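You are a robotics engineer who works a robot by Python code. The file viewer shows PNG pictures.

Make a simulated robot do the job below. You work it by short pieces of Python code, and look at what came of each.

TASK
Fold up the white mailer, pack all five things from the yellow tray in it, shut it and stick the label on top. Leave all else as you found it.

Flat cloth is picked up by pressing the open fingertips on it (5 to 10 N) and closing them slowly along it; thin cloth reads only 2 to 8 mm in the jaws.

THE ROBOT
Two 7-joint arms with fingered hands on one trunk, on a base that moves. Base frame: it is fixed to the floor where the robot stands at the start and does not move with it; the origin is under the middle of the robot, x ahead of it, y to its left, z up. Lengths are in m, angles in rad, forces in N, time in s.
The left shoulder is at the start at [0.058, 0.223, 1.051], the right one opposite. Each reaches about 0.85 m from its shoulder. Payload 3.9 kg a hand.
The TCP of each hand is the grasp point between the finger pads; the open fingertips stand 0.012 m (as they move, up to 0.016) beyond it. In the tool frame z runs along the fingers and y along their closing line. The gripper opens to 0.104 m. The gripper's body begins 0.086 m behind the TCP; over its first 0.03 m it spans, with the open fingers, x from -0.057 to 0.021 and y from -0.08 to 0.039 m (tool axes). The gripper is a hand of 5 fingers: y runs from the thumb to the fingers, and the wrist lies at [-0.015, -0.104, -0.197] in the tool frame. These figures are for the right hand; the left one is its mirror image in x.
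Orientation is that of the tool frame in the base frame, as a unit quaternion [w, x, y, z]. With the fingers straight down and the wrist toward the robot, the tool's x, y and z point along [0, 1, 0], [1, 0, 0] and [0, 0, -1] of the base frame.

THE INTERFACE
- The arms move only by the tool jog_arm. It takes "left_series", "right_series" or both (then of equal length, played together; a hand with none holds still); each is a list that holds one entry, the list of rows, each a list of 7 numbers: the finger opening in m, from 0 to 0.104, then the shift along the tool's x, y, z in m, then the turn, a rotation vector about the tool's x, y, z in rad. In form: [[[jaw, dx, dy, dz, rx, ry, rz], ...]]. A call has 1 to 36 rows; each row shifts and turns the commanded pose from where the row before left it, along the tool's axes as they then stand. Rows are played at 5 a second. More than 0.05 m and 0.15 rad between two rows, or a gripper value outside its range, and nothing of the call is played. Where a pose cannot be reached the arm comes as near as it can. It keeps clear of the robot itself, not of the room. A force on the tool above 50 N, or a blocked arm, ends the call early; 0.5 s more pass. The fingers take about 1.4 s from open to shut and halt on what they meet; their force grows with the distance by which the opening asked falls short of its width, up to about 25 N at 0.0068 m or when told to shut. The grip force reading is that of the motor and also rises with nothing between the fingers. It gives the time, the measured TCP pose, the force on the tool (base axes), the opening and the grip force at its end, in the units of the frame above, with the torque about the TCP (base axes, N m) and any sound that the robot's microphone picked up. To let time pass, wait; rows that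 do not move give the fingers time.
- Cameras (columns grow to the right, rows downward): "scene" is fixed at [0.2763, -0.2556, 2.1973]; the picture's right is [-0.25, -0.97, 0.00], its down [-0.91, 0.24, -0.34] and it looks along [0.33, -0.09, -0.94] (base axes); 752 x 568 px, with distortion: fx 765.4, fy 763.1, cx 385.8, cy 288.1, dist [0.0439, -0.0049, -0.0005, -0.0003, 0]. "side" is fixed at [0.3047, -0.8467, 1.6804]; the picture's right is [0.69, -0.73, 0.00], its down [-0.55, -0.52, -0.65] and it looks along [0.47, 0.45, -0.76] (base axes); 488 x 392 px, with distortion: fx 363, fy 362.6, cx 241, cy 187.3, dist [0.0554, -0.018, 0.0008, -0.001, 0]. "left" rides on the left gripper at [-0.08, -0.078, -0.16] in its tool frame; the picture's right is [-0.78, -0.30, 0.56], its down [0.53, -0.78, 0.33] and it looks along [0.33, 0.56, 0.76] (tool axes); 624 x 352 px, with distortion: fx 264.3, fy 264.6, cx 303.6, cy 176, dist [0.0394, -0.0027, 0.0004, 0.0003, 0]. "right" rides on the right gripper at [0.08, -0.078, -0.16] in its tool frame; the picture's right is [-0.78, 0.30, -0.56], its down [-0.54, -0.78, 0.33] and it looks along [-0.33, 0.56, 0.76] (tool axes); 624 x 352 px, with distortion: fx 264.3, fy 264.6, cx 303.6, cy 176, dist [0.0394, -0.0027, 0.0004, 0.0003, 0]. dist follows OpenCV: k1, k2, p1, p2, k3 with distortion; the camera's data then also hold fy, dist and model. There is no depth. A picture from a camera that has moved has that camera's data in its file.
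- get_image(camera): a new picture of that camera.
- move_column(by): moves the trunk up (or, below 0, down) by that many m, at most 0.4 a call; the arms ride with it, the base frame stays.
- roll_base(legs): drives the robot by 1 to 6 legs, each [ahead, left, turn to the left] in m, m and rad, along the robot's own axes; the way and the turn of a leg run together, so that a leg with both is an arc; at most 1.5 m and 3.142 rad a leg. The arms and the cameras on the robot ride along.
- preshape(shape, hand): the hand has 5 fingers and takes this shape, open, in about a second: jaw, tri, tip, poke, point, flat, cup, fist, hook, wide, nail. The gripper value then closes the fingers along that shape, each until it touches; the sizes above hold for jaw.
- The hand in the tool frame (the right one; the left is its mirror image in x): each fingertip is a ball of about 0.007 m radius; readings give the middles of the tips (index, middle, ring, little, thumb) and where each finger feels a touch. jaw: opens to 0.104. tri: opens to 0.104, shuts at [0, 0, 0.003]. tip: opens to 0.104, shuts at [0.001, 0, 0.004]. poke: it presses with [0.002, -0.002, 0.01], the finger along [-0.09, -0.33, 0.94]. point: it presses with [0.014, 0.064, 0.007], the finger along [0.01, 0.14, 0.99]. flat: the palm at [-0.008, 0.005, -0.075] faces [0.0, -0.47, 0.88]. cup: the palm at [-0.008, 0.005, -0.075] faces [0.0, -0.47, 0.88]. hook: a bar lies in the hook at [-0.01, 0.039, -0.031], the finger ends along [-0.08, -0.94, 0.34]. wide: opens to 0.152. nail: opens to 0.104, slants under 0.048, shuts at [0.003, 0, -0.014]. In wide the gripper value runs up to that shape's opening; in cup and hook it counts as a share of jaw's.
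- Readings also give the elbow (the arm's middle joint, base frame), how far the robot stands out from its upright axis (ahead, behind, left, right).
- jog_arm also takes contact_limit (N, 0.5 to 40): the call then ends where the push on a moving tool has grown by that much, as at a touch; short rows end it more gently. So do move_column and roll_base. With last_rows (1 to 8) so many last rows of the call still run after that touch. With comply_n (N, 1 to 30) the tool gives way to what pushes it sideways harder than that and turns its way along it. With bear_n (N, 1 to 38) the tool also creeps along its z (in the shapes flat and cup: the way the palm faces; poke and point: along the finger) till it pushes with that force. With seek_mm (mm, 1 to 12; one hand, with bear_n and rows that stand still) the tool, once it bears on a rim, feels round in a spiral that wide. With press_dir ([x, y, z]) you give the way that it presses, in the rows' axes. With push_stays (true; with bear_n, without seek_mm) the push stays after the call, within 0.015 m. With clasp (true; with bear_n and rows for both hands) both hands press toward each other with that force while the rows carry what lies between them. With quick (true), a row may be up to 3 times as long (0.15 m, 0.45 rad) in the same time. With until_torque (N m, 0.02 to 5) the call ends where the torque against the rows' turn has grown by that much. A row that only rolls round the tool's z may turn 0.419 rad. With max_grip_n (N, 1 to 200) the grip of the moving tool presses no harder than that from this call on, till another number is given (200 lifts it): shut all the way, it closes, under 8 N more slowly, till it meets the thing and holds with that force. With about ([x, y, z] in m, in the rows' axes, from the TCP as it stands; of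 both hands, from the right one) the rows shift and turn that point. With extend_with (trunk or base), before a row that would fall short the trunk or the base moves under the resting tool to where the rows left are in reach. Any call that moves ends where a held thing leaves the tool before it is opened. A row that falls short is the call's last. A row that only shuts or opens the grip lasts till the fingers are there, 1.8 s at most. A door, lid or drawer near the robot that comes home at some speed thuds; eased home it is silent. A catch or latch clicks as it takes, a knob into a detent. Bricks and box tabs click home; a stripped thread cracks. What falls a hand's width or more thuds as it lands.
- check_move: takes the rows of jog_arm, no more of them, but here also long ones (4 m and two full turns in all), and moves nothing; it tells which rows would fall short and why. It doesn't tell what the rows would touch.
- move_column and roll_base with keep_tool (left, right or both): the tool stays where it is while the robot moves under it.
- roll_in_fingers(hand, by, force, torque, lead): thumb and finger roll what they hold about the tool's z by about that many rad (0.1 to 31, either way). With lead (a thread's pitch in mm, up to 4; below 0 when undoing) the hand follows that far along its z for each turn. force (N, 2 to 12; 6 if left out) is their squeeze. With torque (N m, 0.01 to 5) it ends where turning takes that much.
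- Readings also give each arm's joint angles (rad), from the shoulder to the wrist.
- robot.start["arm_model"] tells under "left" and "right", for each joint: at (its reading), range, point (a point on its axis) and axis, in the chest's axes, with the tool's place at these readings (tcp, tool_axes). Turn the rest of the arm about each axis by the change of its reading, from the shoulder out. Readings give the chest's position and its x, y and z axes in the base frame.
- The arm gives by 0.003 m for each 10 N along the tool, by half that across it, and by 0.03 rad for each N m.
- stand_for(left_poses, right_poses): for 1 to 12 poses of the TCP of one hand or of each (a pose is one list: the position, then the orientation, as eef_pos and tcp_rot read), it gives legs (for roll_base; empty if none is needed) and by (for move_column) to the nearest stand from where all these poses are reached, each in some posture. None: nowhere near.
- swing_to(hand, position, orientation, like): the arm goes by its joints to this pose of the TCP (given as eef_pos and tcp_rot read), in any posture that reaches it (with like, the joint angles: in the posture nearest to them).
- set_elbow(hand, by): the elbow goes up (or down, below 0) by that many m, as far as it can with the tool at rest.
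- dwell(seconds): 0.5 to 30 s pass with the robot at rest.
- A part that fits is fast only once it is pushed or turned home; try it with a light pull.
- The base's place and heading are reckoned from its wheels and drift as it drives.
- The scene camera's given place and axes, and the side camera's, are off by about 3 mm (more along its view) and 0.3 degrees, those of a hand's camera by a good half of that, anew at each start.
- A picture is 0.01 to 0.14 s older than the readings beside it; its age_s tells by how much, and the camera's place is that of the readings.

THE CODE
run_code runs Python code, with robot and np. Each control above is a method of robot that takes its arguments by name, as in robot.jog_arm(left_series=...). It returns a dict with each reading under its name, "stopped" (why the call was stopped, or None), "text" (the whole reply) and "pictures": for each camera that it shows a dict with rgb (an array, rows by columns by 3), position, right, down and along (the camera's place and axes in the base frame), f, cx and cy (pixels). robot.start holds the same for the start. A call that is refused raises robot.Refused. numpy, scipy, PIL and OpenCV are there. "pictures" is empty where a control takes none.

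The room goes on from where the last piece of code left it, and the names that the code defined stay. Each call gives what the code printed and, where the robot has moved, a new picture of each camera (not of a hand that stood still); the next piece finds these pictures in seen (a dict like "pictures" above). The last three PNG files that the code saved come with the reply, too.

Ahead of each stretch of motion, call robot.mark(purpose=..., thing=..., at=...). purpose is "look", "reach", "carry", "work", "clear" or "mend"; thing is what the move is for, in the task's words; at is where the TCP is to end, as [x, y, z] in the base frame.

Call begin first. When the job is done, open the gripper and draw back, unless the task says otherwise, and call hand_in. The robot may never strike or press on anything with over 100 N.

Request:
begin()

```text
The code runs in /workdir/runs/start0.
clock: 0.0
left_eef_pos: [0.5023, 0.0283, 1.0696]
left_tcp_rot: [-0.002, 0.707, 0.707, 0.0]
left_contact_force: [0.5, 0.0, 0.3]
left_wrist_torque: [-0.01, -0.02, 0.01]
left_gripper_width: 0.1034
left_gripper_force: 0.1
left_shape: jaw
left_fingertips: [[-0.0063, 0.0577, 0.0033], [0.0109, 0.0593, 0.004], [0.0276, 0.0599, -0.0001], [0.0434, 0.0577, -0.0193], [-0.0002, -0.0589, 0.0019]]
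left_joint angles: [1.857, 0.276, -0.995, 1.726, 1.084, -2.011, 1.19]
left_elbow: [0.3756, 0.2968, 1.0987]
right_eef_pos: [0.4182, -0.2809, 1.0284]
right_tcp_rot: [-0.001, 0.708, 0.707, 0.001]
right_contact_force: [-0.7, 0.3, -0.2]
right_wrist_torque: [0.02, 0.01, -0.01]
right_gripper_width: 0.1033
right_gripper_force: 0.0
right_shape: jaw
right_fingertips: [[0.0059, 0.0576, 0.0032], [-0.0114, 0.0586, 0.0041], [-0.0283, 0.0586, 0.0008], [-0.0434, 0.0566, -0.0199], [0.0005, -0.0594, 0.0022]]
right_joint angles: [0.103, 2.124, 0.475, 2.217, 1.738, -1.086, 0.922]
right_elbow: [0.0847, -0.4965, 1.2301]
trunk travel left (down, up): [-0.175, 0.216]
robot x, y, heading: [-0.002, -0.0011, 0.001]
stands out: [0.579, 0.424, 0.365, 0.578]
chest position: [0.0199, -0.001, 1.0551]
chest axes: [[0.9858, 0.0002, -0.1679], [0.0, 1.0, 0.0013], [0.1679, -0.0013, 0.9858]]
at 0 s; pictures: scene, right, left, side
```

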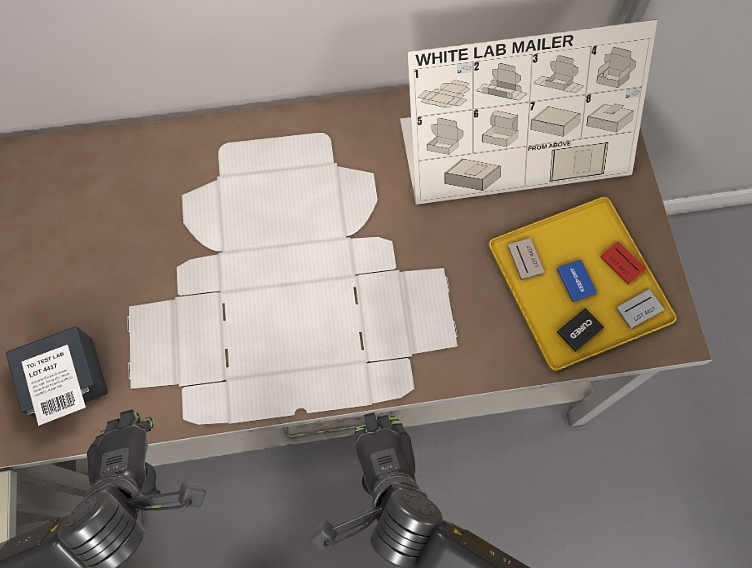

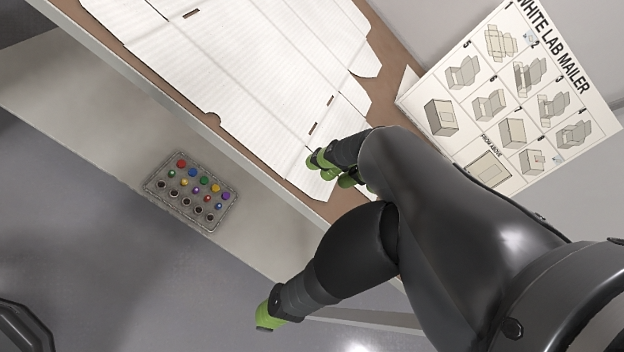

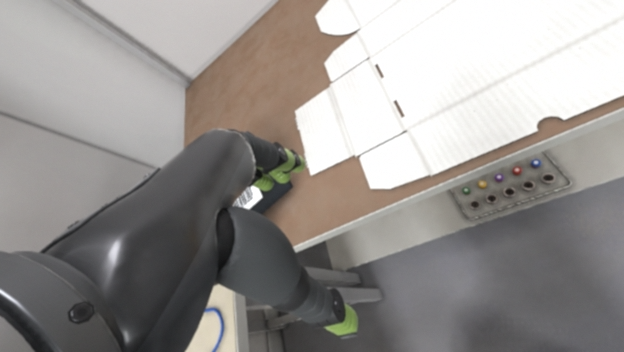

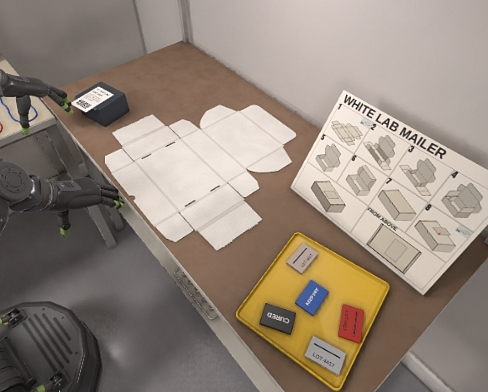

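```python
import numpy as np, cv2
from PIL import Image
print(robot.start.keys())
P=robot.start['pictures']
for k,v in P.items():
    print(k,{a:(b if a!='rgb' else b.shape) for a,b in v.items()})
def crop(img,box,s,name):
    im=Image.fromarray(img).crop(box)
    im=im.resize((int(im.width*s),int(im.height*s)),Image.LANCZOS); im.save(name)
crop(P['scene']['rgb'],(395,10,670,215),5,'a.png')
crop(P['side']['rgb'],(280,80,488,300),5,'b.png')
crop(P['right']['rgb'],(385,0,624,210),5,'c.png')
print(robot.start['arm_model'])
print([m for m in dir(robot) if not m.startswith('_')])
```

```text
dict_keys(['stopped', 'text', 'clock', 'left_eef_pos', 'left_tcp_rot', 'left_contact_force', 'left_wrist_torque', 'left_gripper_width', 'left_gripper_force', 'left_shape', 'left_fingertips', 'left_joint angles', 'left_elbow', 'right_eef_pos', 'right_tcp_rot', 'right_contact_force', 'right_wrist_torque', 'right_gripper_width', 'right_gripper_force', 'right_shape', 'right_fingertips', 'right_joint angles', 'right_elbow', 'trunk travel left (down, up)', 'robot x, y, heading', 'stands out', 'chest position', 'chest axes', 'pictures', 'arm_model'])
scene {'position': array([ 0.2763, -0.2556,  2.1973]), 'right': array([-0.2539, -0.9672,  0.    ]), 'down': array([-0.9084,  0.2384, -0.3435]), 'along': array([ 0.3322, -0.0872, -0.9392]), 'f': 765.4, 'cx': 385.8, 'cy': 288.1, 'fy': 763.1, 'dist': array([ 0.0439, -0.0049, -0.0005, -0.0003,  0.    ]), 'model': 'radial', 'age_s': 0.021, 'rgb': (568, 752, 3)}
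right {'position': array([ 0.3411, -0.2014,  1.1861]), 'right': array([ 0.2966, -0.7766,  0.5559]), 'down': array([-0.7775, -0.5344, -0.3317]), 'along': array([ 0.5546, -0.3337, -0.7623]), 'f': 264.3, 'cx': 303.6, 'cy': 176.0, 'fy': 264.6, 'dist': array([ 0.0394, -0.0027,  0.0004,  0.0003,  0.    ]), 'model': 'radial', 'age_s': 0.023, 'rgb': (352, 624, 3)}
left {'position': array([ 0.4252, -0.0519,  1.2302]), 'right': array([-0.2963, -0.775 , -0.5582]), 'down': array([-0.7775,  0.5352, -0.3302]), 'along': array([ 0.5547,  0.3361, -0.7612]), 'f': 264.3, 'cx': 303.6, 'cy': 176.0, 'fy': 264.6, 'dist': array([ 0.0394, -0.0027,  0.0004,  0.0003,  0.    ]), 'model': 'radial', 'age_s': 0.02, 'rgb': (352, 624, 3)}
side {'position': array([ 0.3047, -0.8467,  1.6804]), 'right': array([ 0.6878, -0.7259,  0.    ]), 'down': array([-0.5526, -0.5236, -0.6485]), 'along': array([ 0.4707,  0.446 , -0.7613]), 'f': 363.0, 'cx': 241.0, 'cy': 187.3, 'fy': 362.6, 'dist': array([ 0.0554, -0.018 ,  0.0008, -0.001 ,  0.    ]), 'model': 'radial', 'age_s': 0.013, 'rgb': (392, 488, 3)}
{'left': {'at': [1.85668, 0.27524, -0.99554, 1.72648, 1.08402, -2.01097, 1.19049], 'range': [[-1.15192, 2.96706], [-0.40143, 2.56563], [-2.56563, 2.56563], [0.03491, 2.51327], [-2.86234, 2.86234], [-2.00713, 2.00713], [-3.00197, 3.00197]], 'point': [[0.0384, 0.1549, 0.0002], [0.0385, 0.2244, 0.0001], [0.1292, 0.2512, 0.0269], [0.3421, 0.2974, 0.1011], [0.3529, 0.2191, 0.1604], [0.3365, 0.0465, 0.271], [0.3765, 0.0464, 0.2333]], 'axis': [[-0.0002, -1.0, 0.0013], [-0.2833, 0.0013, 0.959], [-0.923, -0.272, -0.2723], [0.3794, -0.5246, -0.7621], [0.0794, 0.8391, -0.5381], [-0.6373, -0.3724, -0.6747], [-0.7273, 0.0012, 0.6863]], 'slides': [False, False, False, False, False, False, False], 'tcp': [0.4726, 0.0312, 0.0941], 'tool_axes':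 [[0.0001, 1.0, -0.0017], [0.9858, 0.0002, 0.1679], [0.1679, -0.0017, -0.9858]]}, 'right': {'at': [0.10332, 2.12459, 0.47508, 2.21657, 1.73835, -1.0849, 0.92066], 'range': [[-1.15192, 2.96706], [-0.40143, 2.56563], [-2.56563, 2.56563], [0.03491, 2.51327], [-2.86234, 2.86234], [-2.00713, 2.00713], [-3.00197, 3.00197]], 'point': [[0.0384, -0.1522, 0.0006], [0.0384, -0.2217, 0.0007], [0.0329, -0.3052, 0.0522], [0.0372, -0.4953, 0.182], [0.1148, -0.4378, 0.2027], [0.2602, -0.2931, 0.2166], [0.3002, -0.2931, 0.1789]], 'axis': [[-0.0002, -1.0, 0.0013], [-0.9945, 0.0001, -0.1046], [-0.0552, -0.8499, 0.5241], [-0.534, 0.4686, 0.7037], [0.707, 0.704, 0.0677], [0.5462, -0.6044, 0.58], [0.7274, -0.0011, -0.6862]], 'slides': [False, False, False, False, False, False, False], 'tcp': [0.3963, -0.2784, 0.0397], 'tool_axes': [[0.0, 1.0, -0.0016], [0.9858, 0.0002, 0.168], [0.168, -0.0016, -0.9858]]}}
['Refused', 'start']
at 0 s; pictures: a.png, b.png, c.png
```

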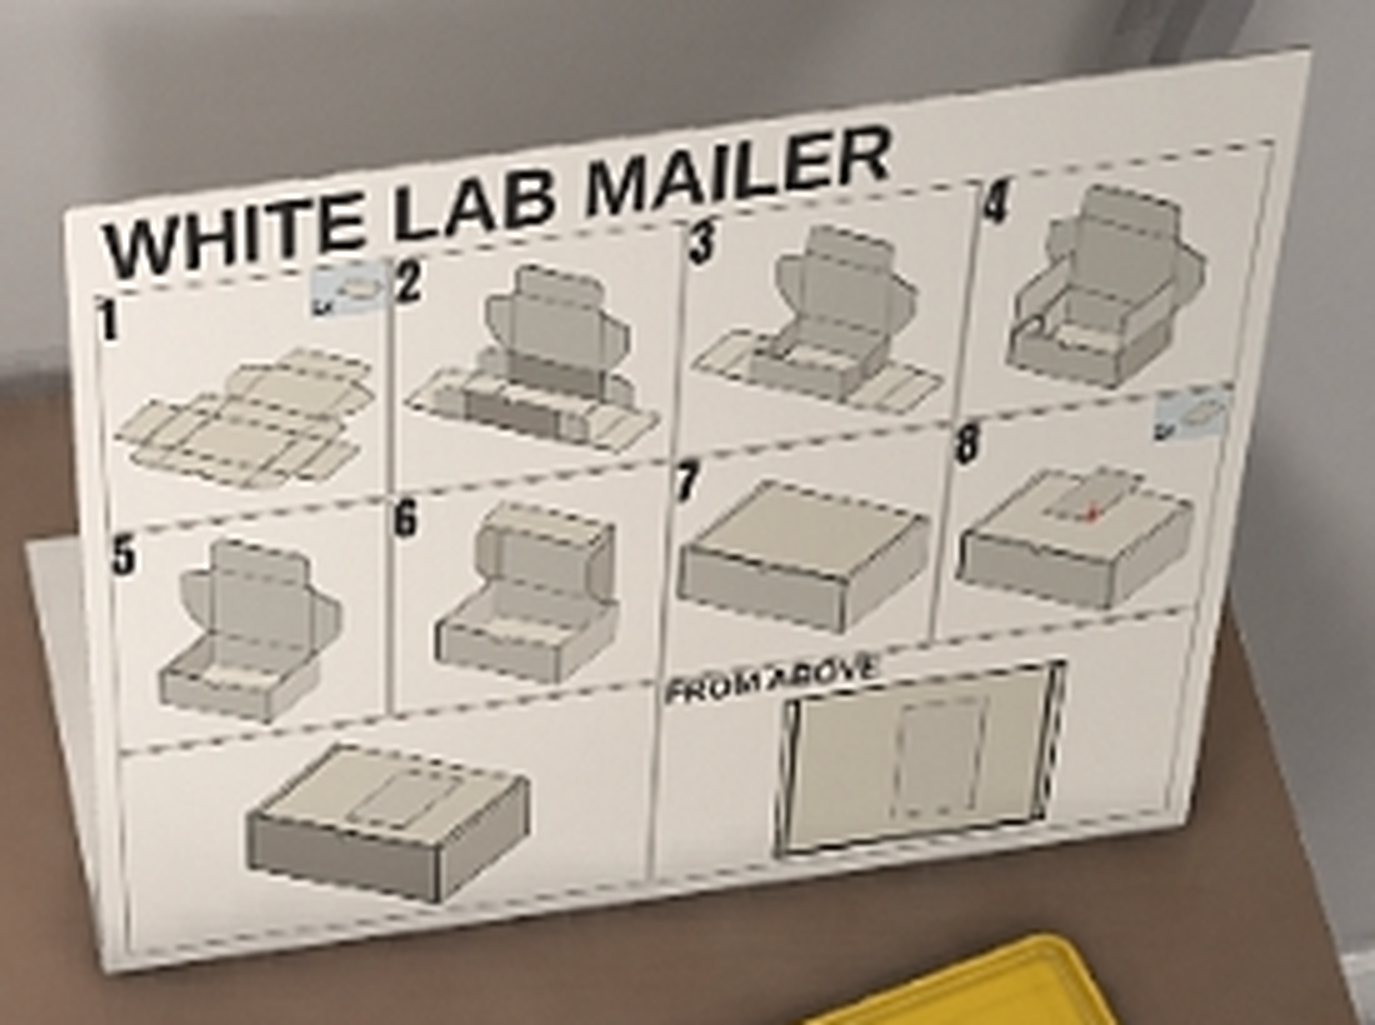

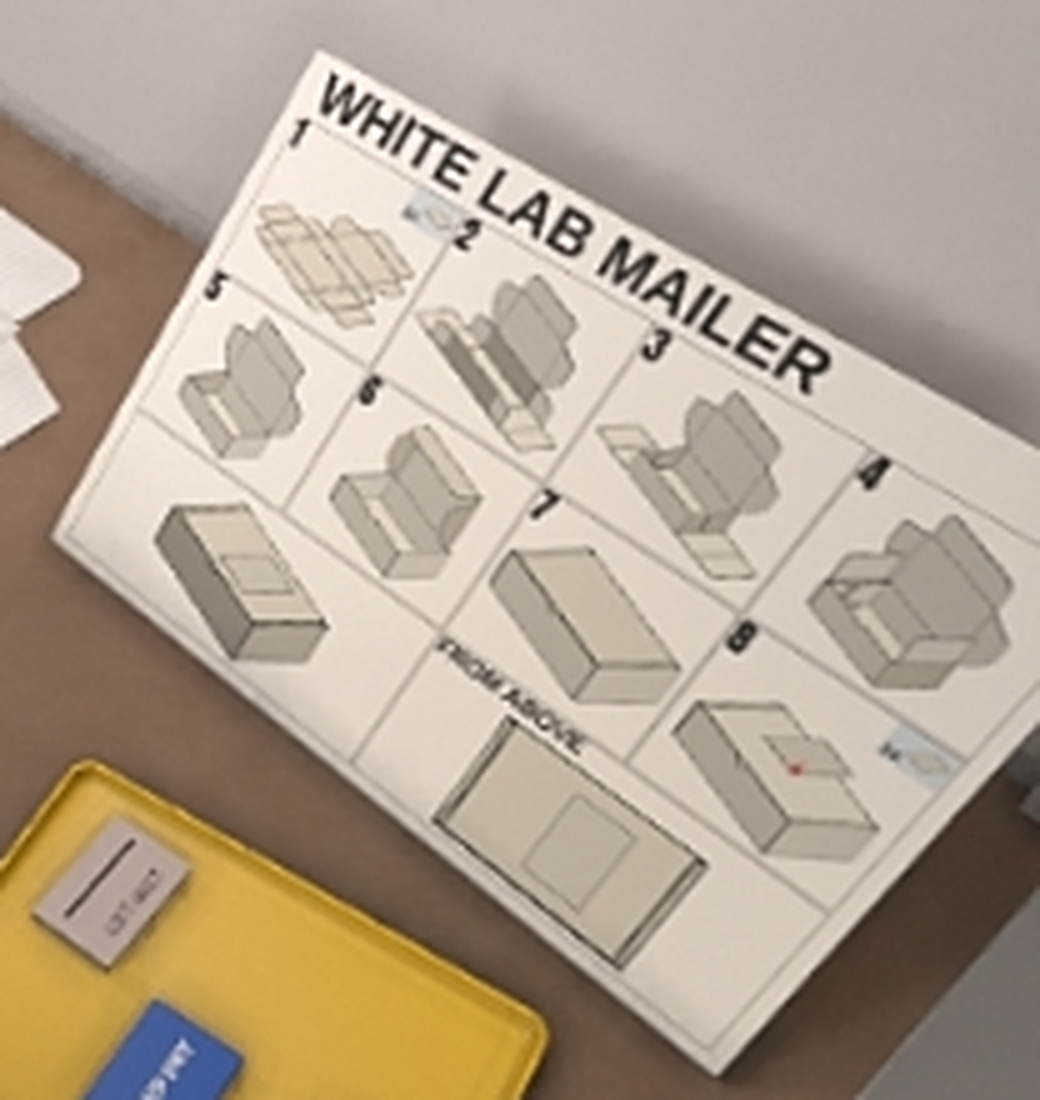

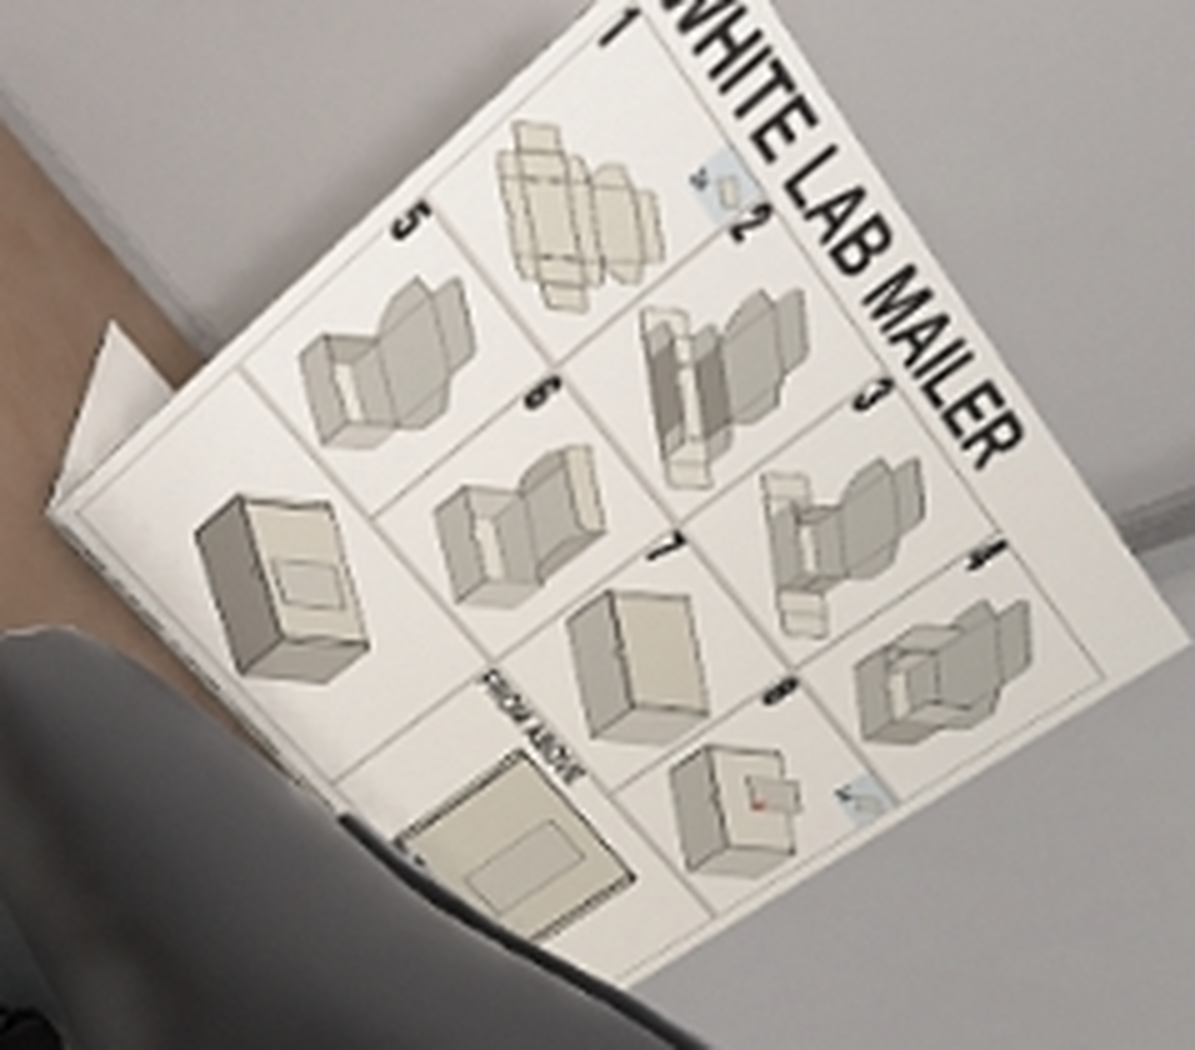

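```python
crop(P['scene']['rgb'],(115,120,475,440),4,'a.png')
crop(P['side']['rgb'],(90,90,310,265),6,'b.png')
crop(P['scene']['rgb'],(0,310,160,470),6,'c.png')
```

```text
at 0 s; pictures: a.png, b.png, c.png
```

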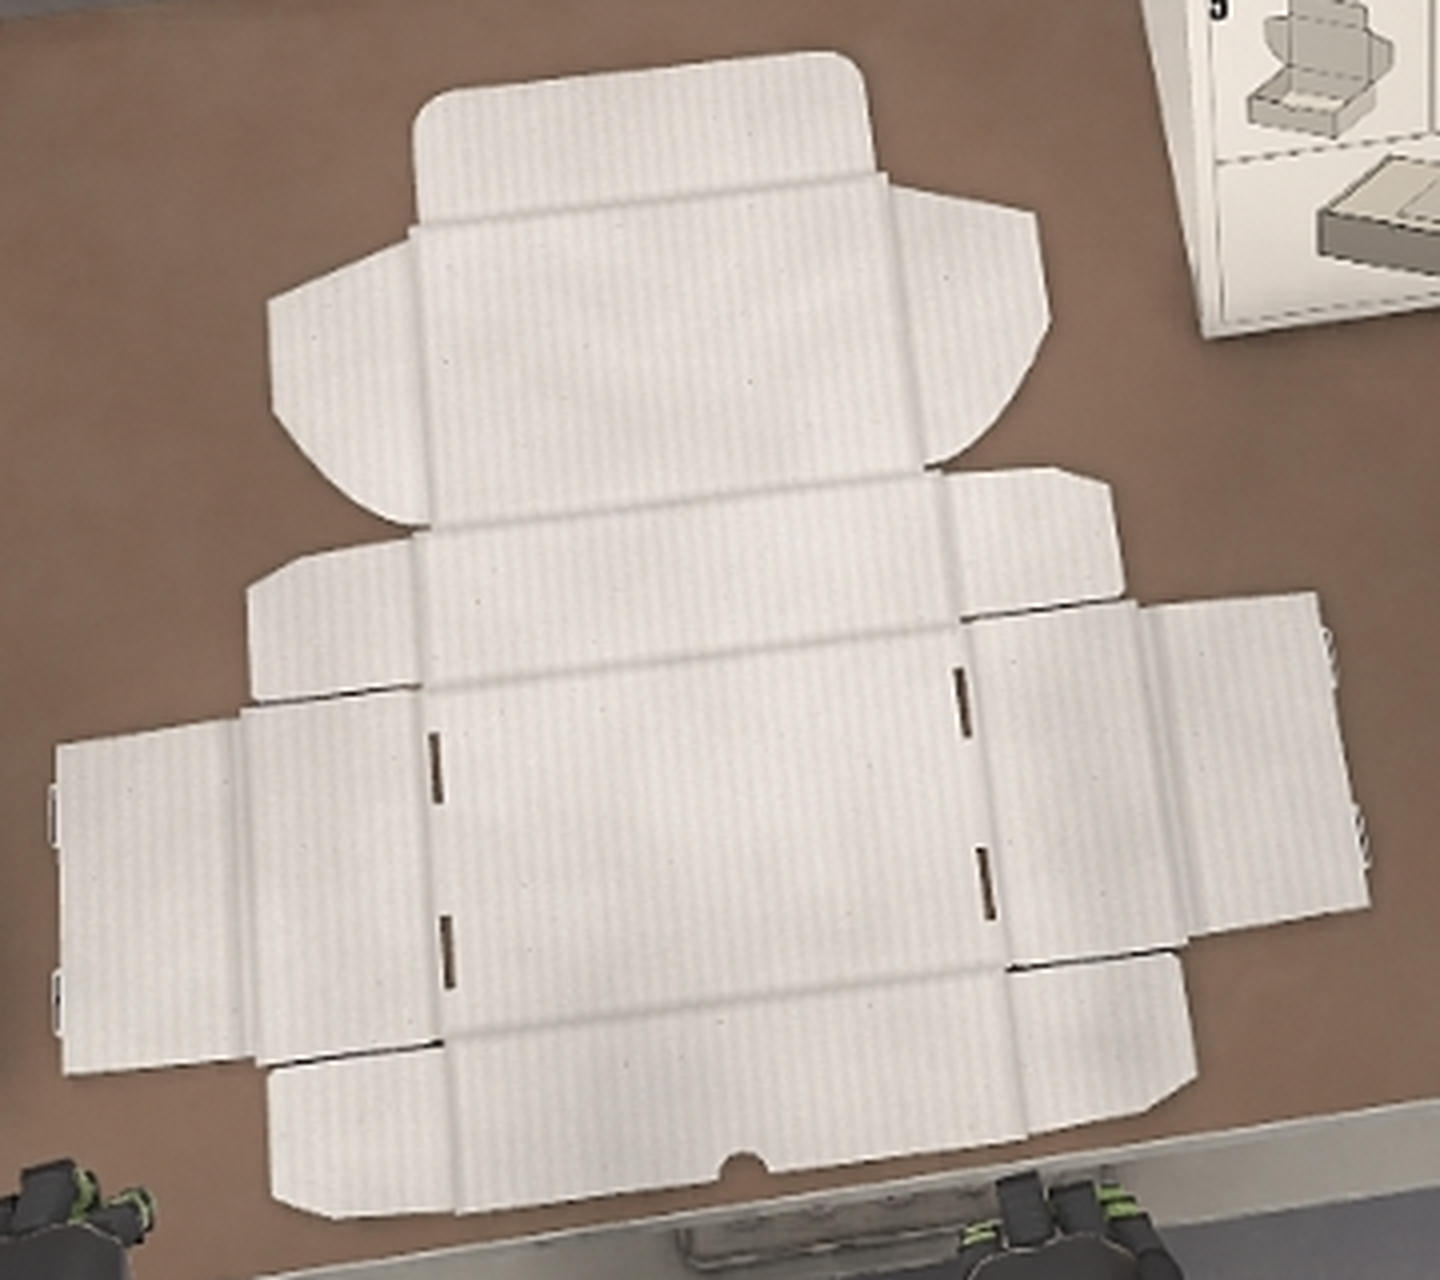

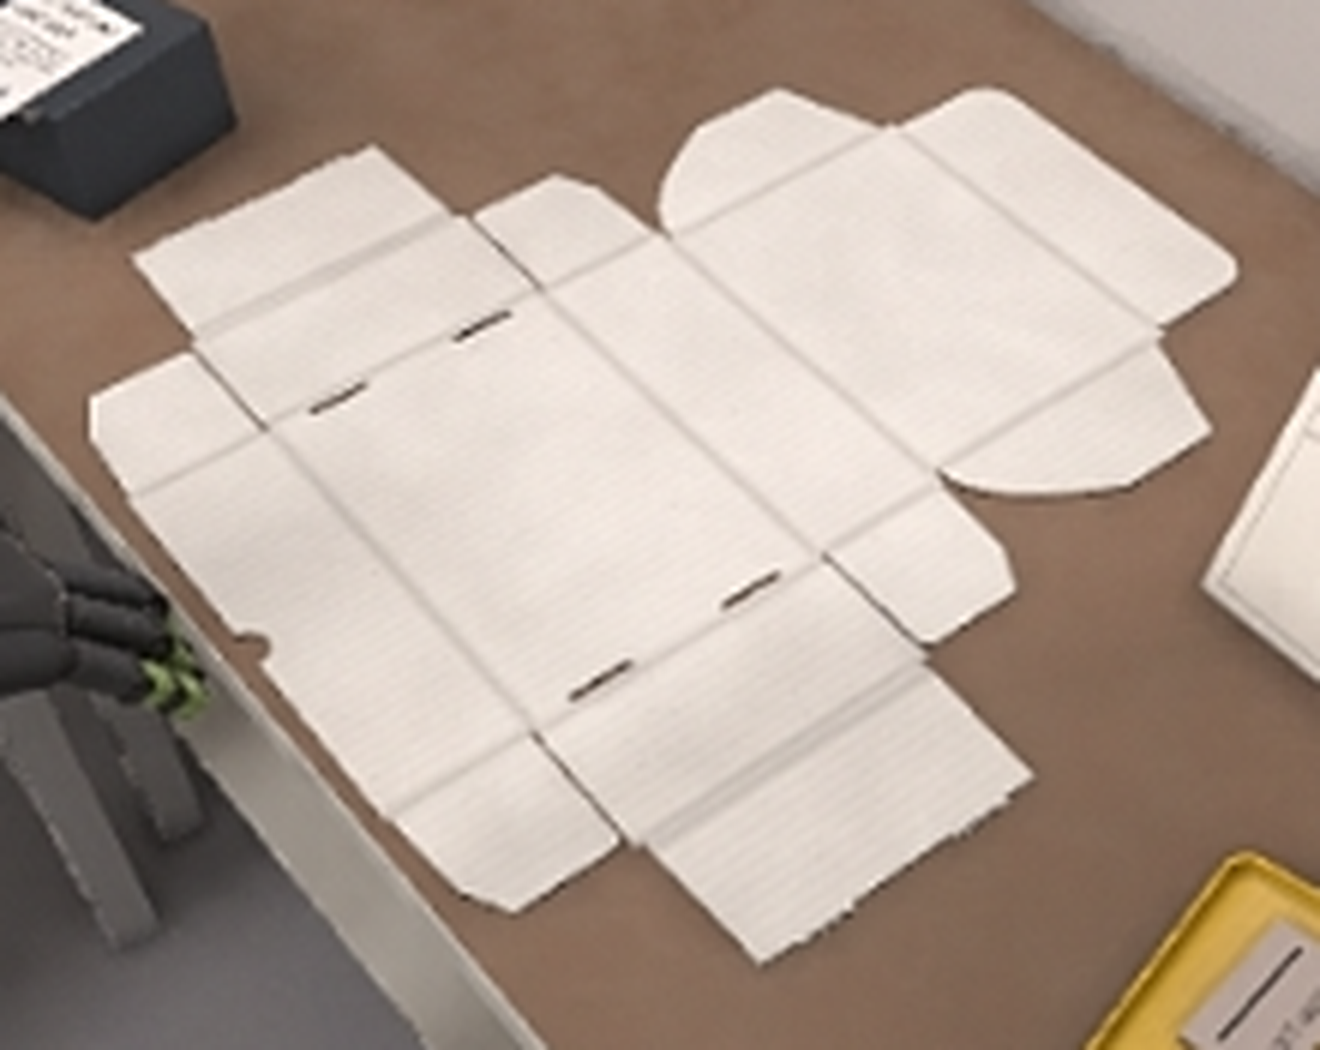

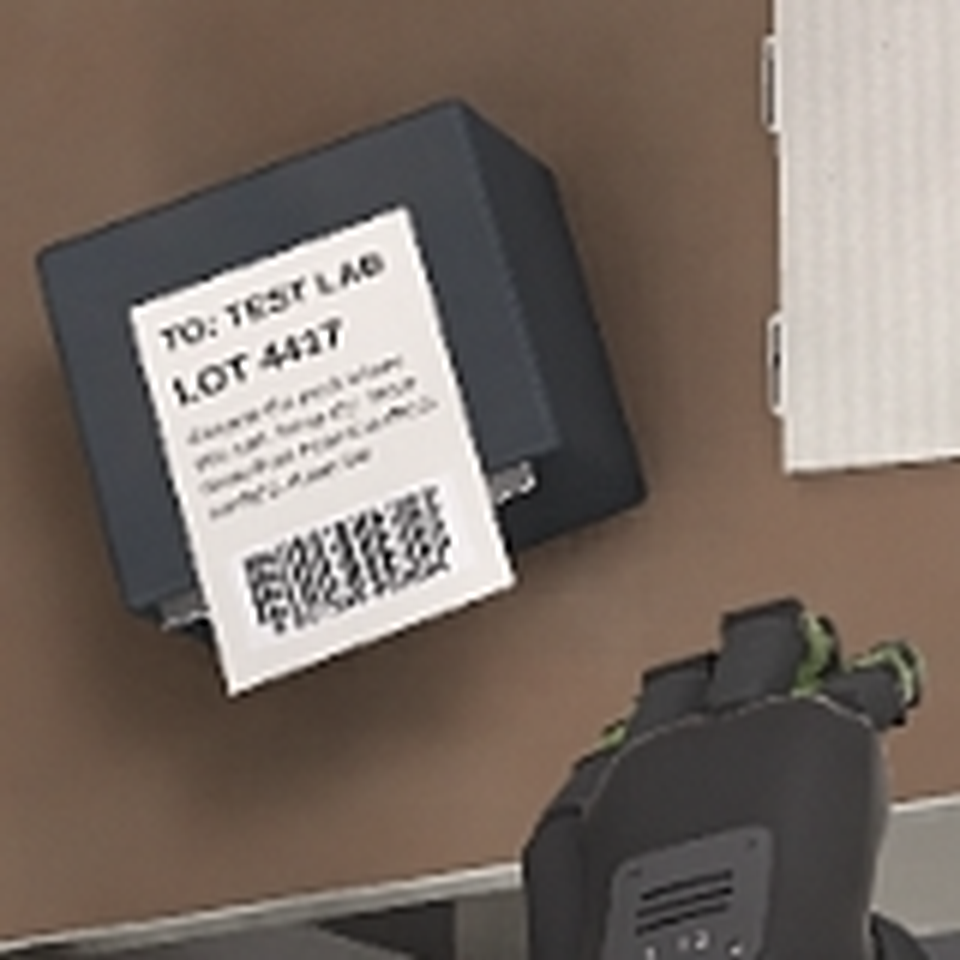

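```python
def Kof(c): return np.array([[c['f'],0,c['cx']],[0,c.get('fy',c['f']),c['cy']],[0,0,1.]])
def Rof(c): return np.array([c['right'],c['down'],c['along']])
def ray(c,uv):
    p=cv2.undistortPoints(np.array([[uv]],float),Kof(c),np.array(c['dist'],float))[0,0]
    d=Rof(c).T@np.array([p[0],p[1],1.]); return np.array(c['position']),d/np.linalg.norm(d)
def proj(c,X):
    X=np.atleast_2d(np.array(X,float)); Y=(X-c['position'])@Rof(c).T
    uv,_=cv2.projectPoints(Y,np.zeros(3),np.zeros(3),Kof(c),np.array(c['dist'],float)); return uv[:,0]
def onz(c,uv,z):
    o,d=ray(c,uv); return o+d*(z-o[2])/d[2]
def tri(*obs):
    A=np.zeros((3,3));b=np.zeros(3);rs=[ray(c,uv) for c,uv in obs]
    for o,d in rs:
        M=np.eye(3)-np.outer(d,d);A+=M;b+=M@o
    X=np.linalg.solve(A,b)
    return X,[float(np.linalg.norm(np.cross(X-o,d))) for o,d in rs]
def un(box,s,p): return (box[0]+(p[0]+.5)/s-.5, box[1]+(p[1]+.5)/s-.5)
S=lambda p:un((115,120),4,p); D=lambda p:un((90,90),6,p)
np.set_printoptions(precision=4,suppress=True,linewidth=160)
pairs={'slotLb':((436,768),(482,326)),'slotLf':((448,952),(338,398)),'slotRb':((963,703),(751,590)),'slotRf':((986,883),(601,680)),
'LinF':((63,1075),(132,258)),'LinB':((56,745),(374,145)),'RinF':((1369,906),(762,965)),'RinB':((1315,593),(1035,775)),
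'dustR':((1035,213),(1213,431)),'dustL':((268,300),(779,88)),'earRF':((1197,1076),(515,913)),'earRB':((1110,485),(1016,588)),'earLF':((273,1196),(90,400)),'earLB':((247,588),(556,174))}
for k,(a,b) in pairs.items():
    print(k,*tri((P['scene'],S(a)),(P['side'],D(b))))
crop(P['right']['rgb'],(60,0,400,220),4,'a.png')
crop(P['left']['rgb'],(270,0,624,220),4,'b.png')
crop(P['side']['rgb'],(50,65,150,140),10,'c.png')
```

```text
slotLb [ 0.7758 -0.0826  0.8765] [0.0017051502849104155, 0.0017051502849103207]
slotLf [ 0.6891 -0.072   0.8771] [0.0015576316420032555, 0.0015576316420031992]
slotRb [ 0.7461 -0.3213  0.8755] [0.0018703309396491837, 0.0018703309396491538]
slotRf [ 0.6599 -0.3105  0.8756] [0.0016574239358682463, 0.0016574239358683647]
LinF [0.6786 0.1001 0.875 ] [0.002274833611447454, 0.0022748336114475107]
LinB [0.83   0.0807 0.8779] [0.0020022177210071417, 0.002002217721007308]
RinF [ 0.6064 -0.4738  0.8736] [0.0015786913740112706, 0.0015786913740111746]
RinB [ 0.7583 -0.4929  0.8743] [0.0024034146764779314, 0.002403414676477758]
dustR [ 0.9836 -0.4167  0.876 ] [0.002502787642057647, 0.0025027876420576248]
dustL [ 1.0303 -0.0493  0.8769] [0.002669761154818138, 0.0026697611548183345]
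earRF [ 0.5512 -0.3786  0.8741] [0.0016558759126987321, 0.0016558759126983982]
earRB [ 0.834  -0.4145  0.8772] [0.0020760293209301658, 0.0020760293209301796]
earLF [0.6015 0.0209 0.8752] [0.0012480173352685643, 0.0012480173352683575]
earLB [ 0.885  -0.0151  0.8777] [0.002609960552134712, 0.0026099605521344225]
at 0 s; pictures: a.png, b.png, c.png
```

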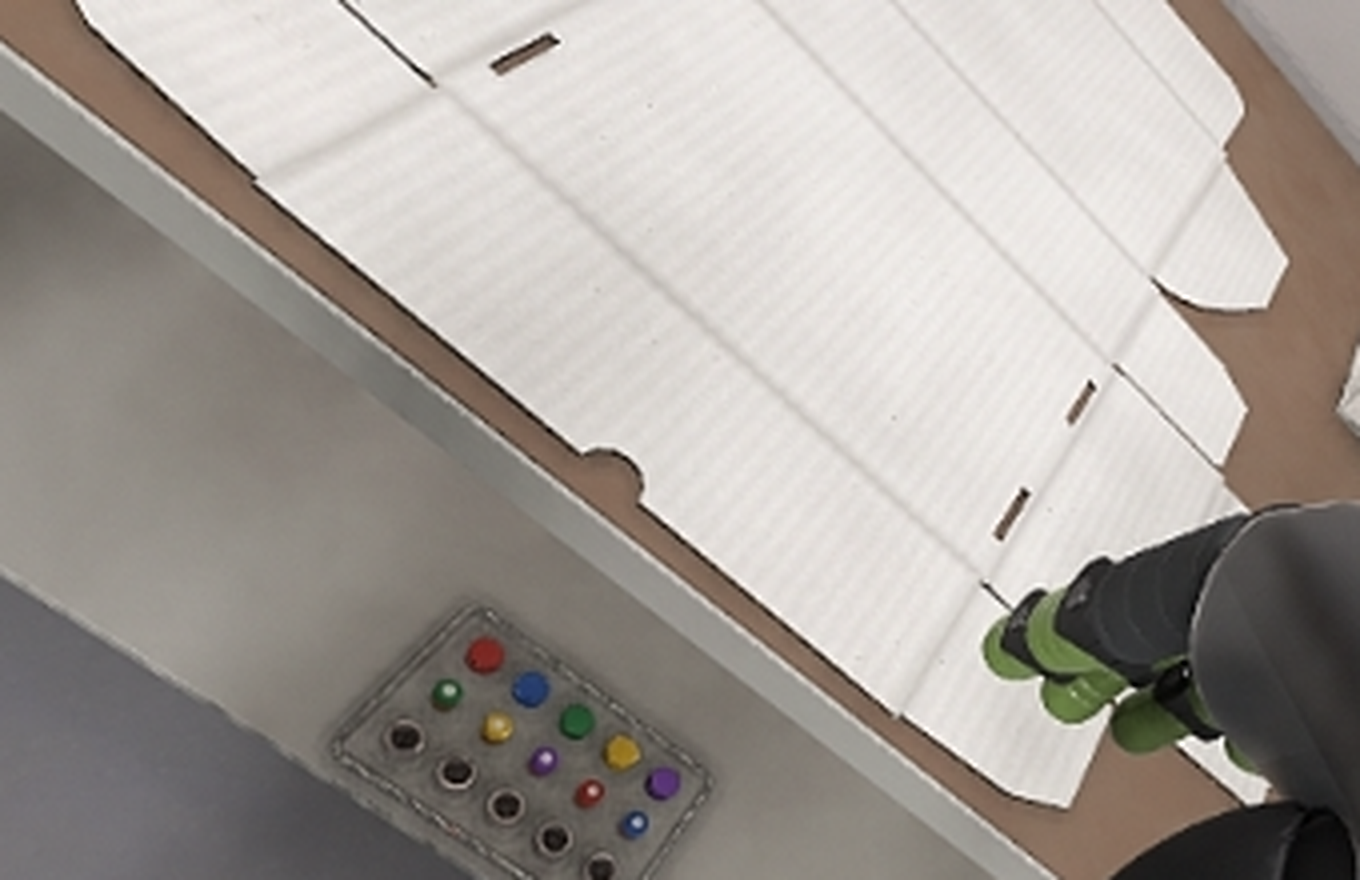

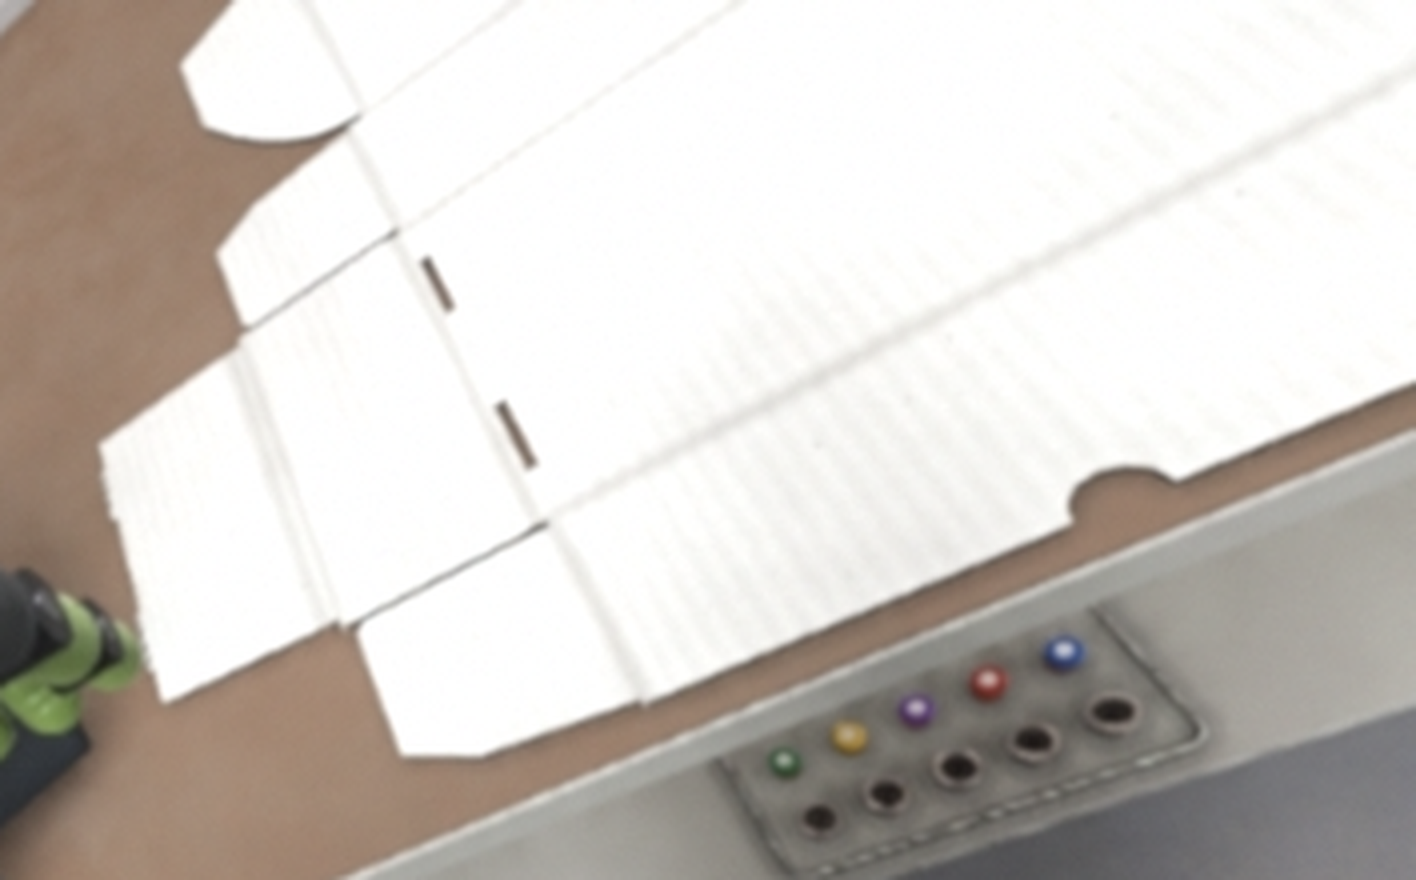

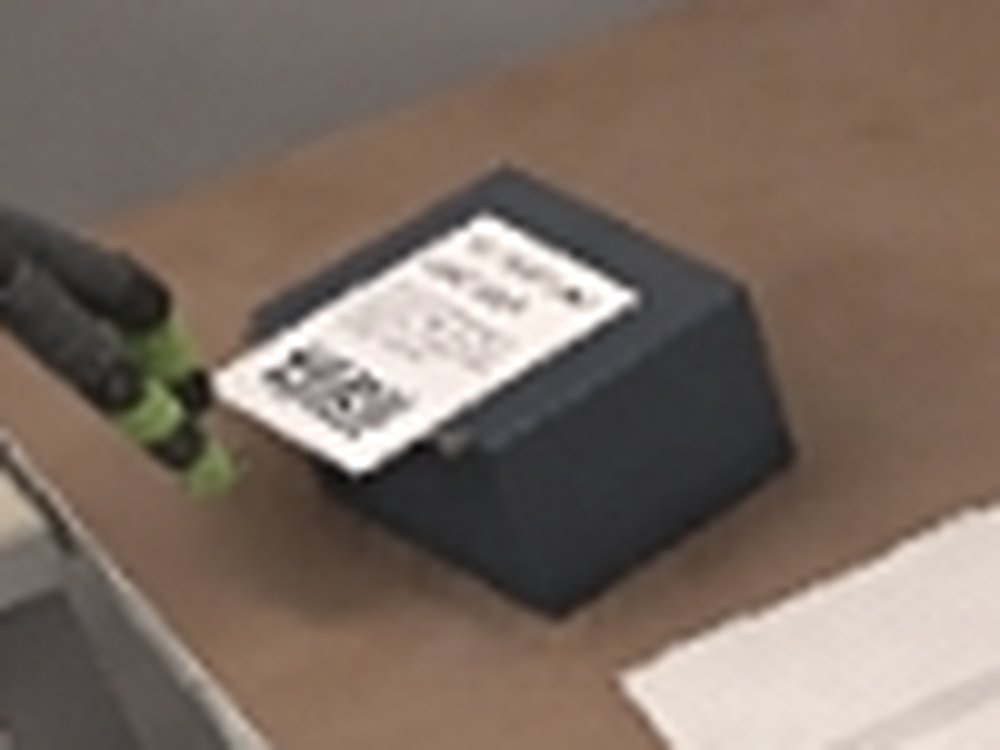

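```python
from scipy.optimize import least_squares
from scipy.spatial.transform import Rotation as Rot
Rr=lambda p:un((60,0),4,p); Ll=lambda p:un((270,0),4,p)
obs={k:{'scene':S(a),'side':D(b)} for k,(a,b) in pairs.items()}
obs['slotLf']['right']=Rr((525,54)); obs['slotRf']['right']=Rr((1012,514)); obs['slotRb']['right']=Rr((1081,402))
obs['earRF']['right']=Rr((1070,808)); obs['earRB']['right']=Rr((1247,409)); obs['dustR']['right']=Rr((1288,260))
obs['slotLb']['left']=Ll((438,284)); obs['slotLf']['left']=Ll((516,435)); obs['LinF']['left']=Ll((165,704)); obs['LinB']['left']=Ll((99,444))
obs['earLF']['left']=Ll((401,755)); obs['earLB']['left']=Ll((216,252)); obs['dustL']['left']=Ll((180,66))
obs['notchL']={'scene':S((718,1181)),'right':Rr((581,453)),'left':Ll((1074,523))}
obs['notchR']={'scene':S((770,1174)),'right':Rr((640,502)),'left':Ll((1176,482)),'side':D((262,660))}
obs['fwL']={'scene':S((457,1215)),'right':Rr((252,180)),'left':Ll((645,706)),'side':D((128,500))}
obs['fwR']={'scene':S((1027,1137)),'right':Rr((895,716)),'side':D((385,818))}
cams=['scene','side','right','left']; keys=list(obs)
def adj(c,p):
    c=dict(c); R=Rot.from_rotvec(p[3:6]).as_matrix()
    for a in('right','down','along'): c[a]=R@c[a]
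    c['position']=c['position']+p[:3]; return c
X0=np.array([tri(*[(P[c],uv) for c,uv in obs[k].items()])[0] for k in keys])
def res(v):
    r=[];z=v[24];XY=v[25:].reshape(-1,2)
    for i,c in enumerate(cams):
        p=v[6*i:6*i+6];cc=adj(P[c],p);s=1 if i<2 else .55
        r+=list(p[:3]/(.003*s))+list(p[3:]/(.0052/1.7*s))
        for k,xy in zip(keys,XY):
            if c in obs[k]: r+=list((proj(cc,[*xy,z])[0]-obs[k][c])/.4)
    return np.array(r)
sol=least_squares(res,np.r_[np.zeros(24),.875,X0[:,:2].ravel()])
print(sol.cost,sol.x[:24].reshape(4,6),sol.x[24])
CAL={c:sol.x[6*i:6*i+6] for i,c in enumerate(cams)}
ZB=sol.x[24]
pts={k:xy for k,xy in zip(keys,sol.x[25:].reshape(-1,2))}
C0=np.mean([pts[k] for k in('slotLb','slotLf','slotRb','slotRf')],0)
vv=(pts['LinF']+pts['LinB']-pts['RinF']-pts['RinB']);vv/=np.linalg.norm(vv)
uu=np.array([vv[1],-vv[0]]);print(C0,np.degrees(np.arctan2(uu[1],uu[0])))
sc=adj(P['scene'],CAL['scene']); sd=adj(P['side'],CAL['side'])
def loc(p): return np.array([(p[:2]-C0)@uu,(p[:2]-C0)@vv])
for k in keys: print(k,pts[k],loc(pts[k]))
more={'baseLF':(441,1042),'baseRF':(1008,968),'baseLB':(423,688),'baseRB':(965,620),'backLtop':(413,535),'backRtop':(942,471),'lidL0':(432,527),'lidR0':(927,468),'lidL1':(410,227),'lidR1':(886,174),'tuckL':(460,90),'tuckR':(820,51),'tuckLb':(420,222),'tuckRb':(876,172),
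'LoutF':(257,1065),'LoutB':(242,710),'Lin0F':(243,1057),'Lin0B':(228,720),'dustL2':(273,412),'dustR2':(1051,320),'earLF2':(268,1072),'earLF3':(335,1218),'earLB2':(252,698),'earLB3':(303,557),'tab1':(49,785),'tab2':(50,848),'slot1':(434,732),'slot2':(438,802),'edge1':(260,1277),'edge2':(1438,1100),'sign':(1205,338)}
for k,p in more.items():
    X=onz(sc,S(p),ZB);print(k,X[:2],loc(X))
```

```text
17.80512548821909 [[-0.0008 -0.0023 -0.0012 -0.0034  0.0014 -0.003 ]
 [-0.0031 -0.0002  0.      0.0002  0.0033 -0.0007]
 [-0.0016  0.0005  0.0009 -0.0003 -0.0002  0.0001]
 [ 0.0028  0.0002 -0.0005 -0.0004  0.0002  0.002 ]] 0.8847235728073676
[ 0.7098 -0.2048] -7.331275259915919
slotLb [ 0.7678 -0.0922] [0.0431 0.1191]
slotLf [ 0.6821 -0.0813] [-0.0433  0.119 ]
slotRb [ 0.7375 -0.3283] [ 0.0432 -0.119 ]
slotRf [ 0.652  -0.3176] [-0.043  -0.1192]
LinF [0.671  0.0886] [-0.076   0.2861]
LinB [0.8222 0.0701] [0.0764 0.287 ]
RinF [ 0.5985 -0.4793] [-0.0755 -0.2864]
RinB [ 0.7486 -0.4984] [ 0.0759 -0.2862]
dustR [ 0.9724 -0.423 ] [ 0.2883 -0.1828]
dustL [ 1.0193 -0.0593] [0.2883 0.1838]
earRF [ 0.5444 -0.385 ] [-0.1411 -0.1998]
earRB [ 0.8249 -0.4206] [ 0.1416 -0.1993]
earLF [0.5951 0.0112] [-0.1414  0.1996]
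earLB [ 0.8763 -0.0248] [0.1421 0.1998]
notchL [ 0.5529 -0.1738] [-0.1596  0.0107]
notchR [ 0.5503 -0.1956] [-0.1594 -0.0112]
fwL [ 0.567 -0.063] [-0.1597  0.1225]
fwR [ 0.5365 -0.3061] [-0.159  -0.1226]
baseLF [ 0.6432 -0.0706] [-0.0833  0.1246]
baseRF [ 0.612  -0.3173] [-0.0827 -0.124 ]
baseLB [ 0.8071 -0.0933] [0.0822 0.123 ]
baseRB [ 0.7765 -0.3391] [ 0.0833 -0.1247]
backLtop [ 0.8825 -0.1029] [0.1582 0.1231]
backRtop [ 0.8518 -0.347 ] [ 0.1589 -0.1229]
lidL0 [ 0.8842 -0.1121] [0.1611 0.1142]
lidR0 [ 0.855  -0.3406] [ 0.1613 -0.1161]
lidL1 [ 1.0408 -0.1314] [0.3189 0.1151]
lidR1 [ 1.0112 -0.3588] [ 0.3186 -0.1142]
tuckL [ 1.1087 -0.1689] [0.3911 0.0865]
tuckR [ 1.0859 -0.3436] [ 0.3907 -0.0897]
tuckLb [ 1.0422 -0.1365] [0.321  0.1102]
tuckRb [ 1.0135 -0.3544] [ 0.3203 -0.1096]
LoutF [0.6536 0.008 ] [-0.0829  0.2039]
LoutB [ 0.8174 -0.0127] [0.0822 0.2042]
Lin0F [0.6587 0.0132] [-0.0786  0.2097]
Lin0B [ 0.8142 -0.0059] [0.0782 0.2106]
dustL2 [ 0.9607 -0.0515] [0.2292 0.1841]
dustR2 [ 0.9148 -0.4161] [ 0.2302 -0.1834]
earLF2 [0.6493 0.0039] [-0.0866  0.1993]
earLF3 [ 0.5793 -0.013 ] [-0.154   0.1736]
earLB2 [ 0.822 -0.018] [0.0874 0.1996]
earLB3 [ 0.8845 -0.0522] [0.1537 0.1737]
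tab1 [0.804  0.0759] [0.0575 0.2904]
tab2 [0.7745 0.0797] [0.0278 0.2905]
slot1 [ 0.7849 -0.0942] [0.0604 0.1193]
slot2 [ 0.7517 -0.0897] [0.0269 0.1195]
edge1 [0.5628 0.0218] [-0.1748  0.206 ]
edge2 [ 0.5072 -0.4828] [-0.1656 -0.3016]
sign [ 0.8869 -0.4844] [ 0.2113 -0.2547]
at 0 s; pictures: none, as the robot has not moved
```

```python
crop(P['side']['rgb'],(0,50,160,260),6,'a.png')
crop(P['scene']['rgb'],(480,185,690,385),6,'b.png')
crop(P['side']['rgb'],(225,225,400,392),7,'c.png')
Pc={c:adj(P[c],CAL[c]) for c in cams}
print('btn red', tri((Pc['right'],Rr((590,793))),(Pc['left'],Ll((987,682)))))
print('btn green', tri((Pc['right'],Rr((447,692))),(Pc['left'],Ll((786,761)))))
print('sock', tri((Pc['right'],Rr((404,737))),(Pc['left'],Ll((819,818)))))
LS=lambda p:un((0,310),6,p); LD=lambda p:un((50,65),10,p)
for k,(a,b) in {'lab_FL':((230,696),(210,382)),'lab_FR':((515,583),(355,476)),'lab_BR':((408,207),(640,297)),'lab_BL':((130,308),(485,213)),'dispBR':((460,100),(745,285)),'dispBL':((37,258),(508,163)),'dispFR':((556,447),(485,440)),'dispFRlow':((648,497),(555,620))}.items():
    X,e=tri((sc,LS(a)),(sd,LD(b)));print(k,X,loc(X),e)
```

```text
btn red (array([ 0.7188, -0.2958,  0.2062]), [0.00022496630501859095, 0.00022496630501840512])
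btn green (array([ 0.7305, -0.147 ,  0.2203]), [0.0004568440804878132, 0.00045684408048790126])
sock (array([ 0.6805, -0.1406,  0.2101]), [0.00016585810683150315, 0.00016585810683137763])
lab_FL [0.6288 0.22   0.9558] [-0.1346  0.411 ] [0.0017503831109614084, 0.0017503831109613249]
lab_FR [0.6368 0.1438 0.9569] [-0.117   0.3364] [0.0007959561493161091, 0.0007959561493161623]
lab_BR [0.7502 0.1585 0.9578] [-0.0063  0.3655] [4.204495106843815e-05, 4.204495106833182e-05]
lab_BL [0.7406 0.2339 0.9588] [-0.0255  0.4391] [0.00024995444784761553, 0.00024995444784752056]
dispBR [0.7786 0.1415 0.9563] [0.024  0.3522] [0.00020401089896586143, 0.00020401089896578866]
dispBL [0.7633 0.2578 0.956 ] [-0.006   0.4657] [0.0009727502091786608, 0.0009727502091787651]
dispFR [0.6721 0.1278 0.9589] [-0.0799  0.3251] [0.0005488591887783966, 0.0005488591887784264]
dispFRlow [0.6732 0.1273 0.8858] [-0.0787  0.3248] [0.00025658630854025183, 0.00025658630854031016]
at 0 s; pictures: a.png, b.png, c.png
```

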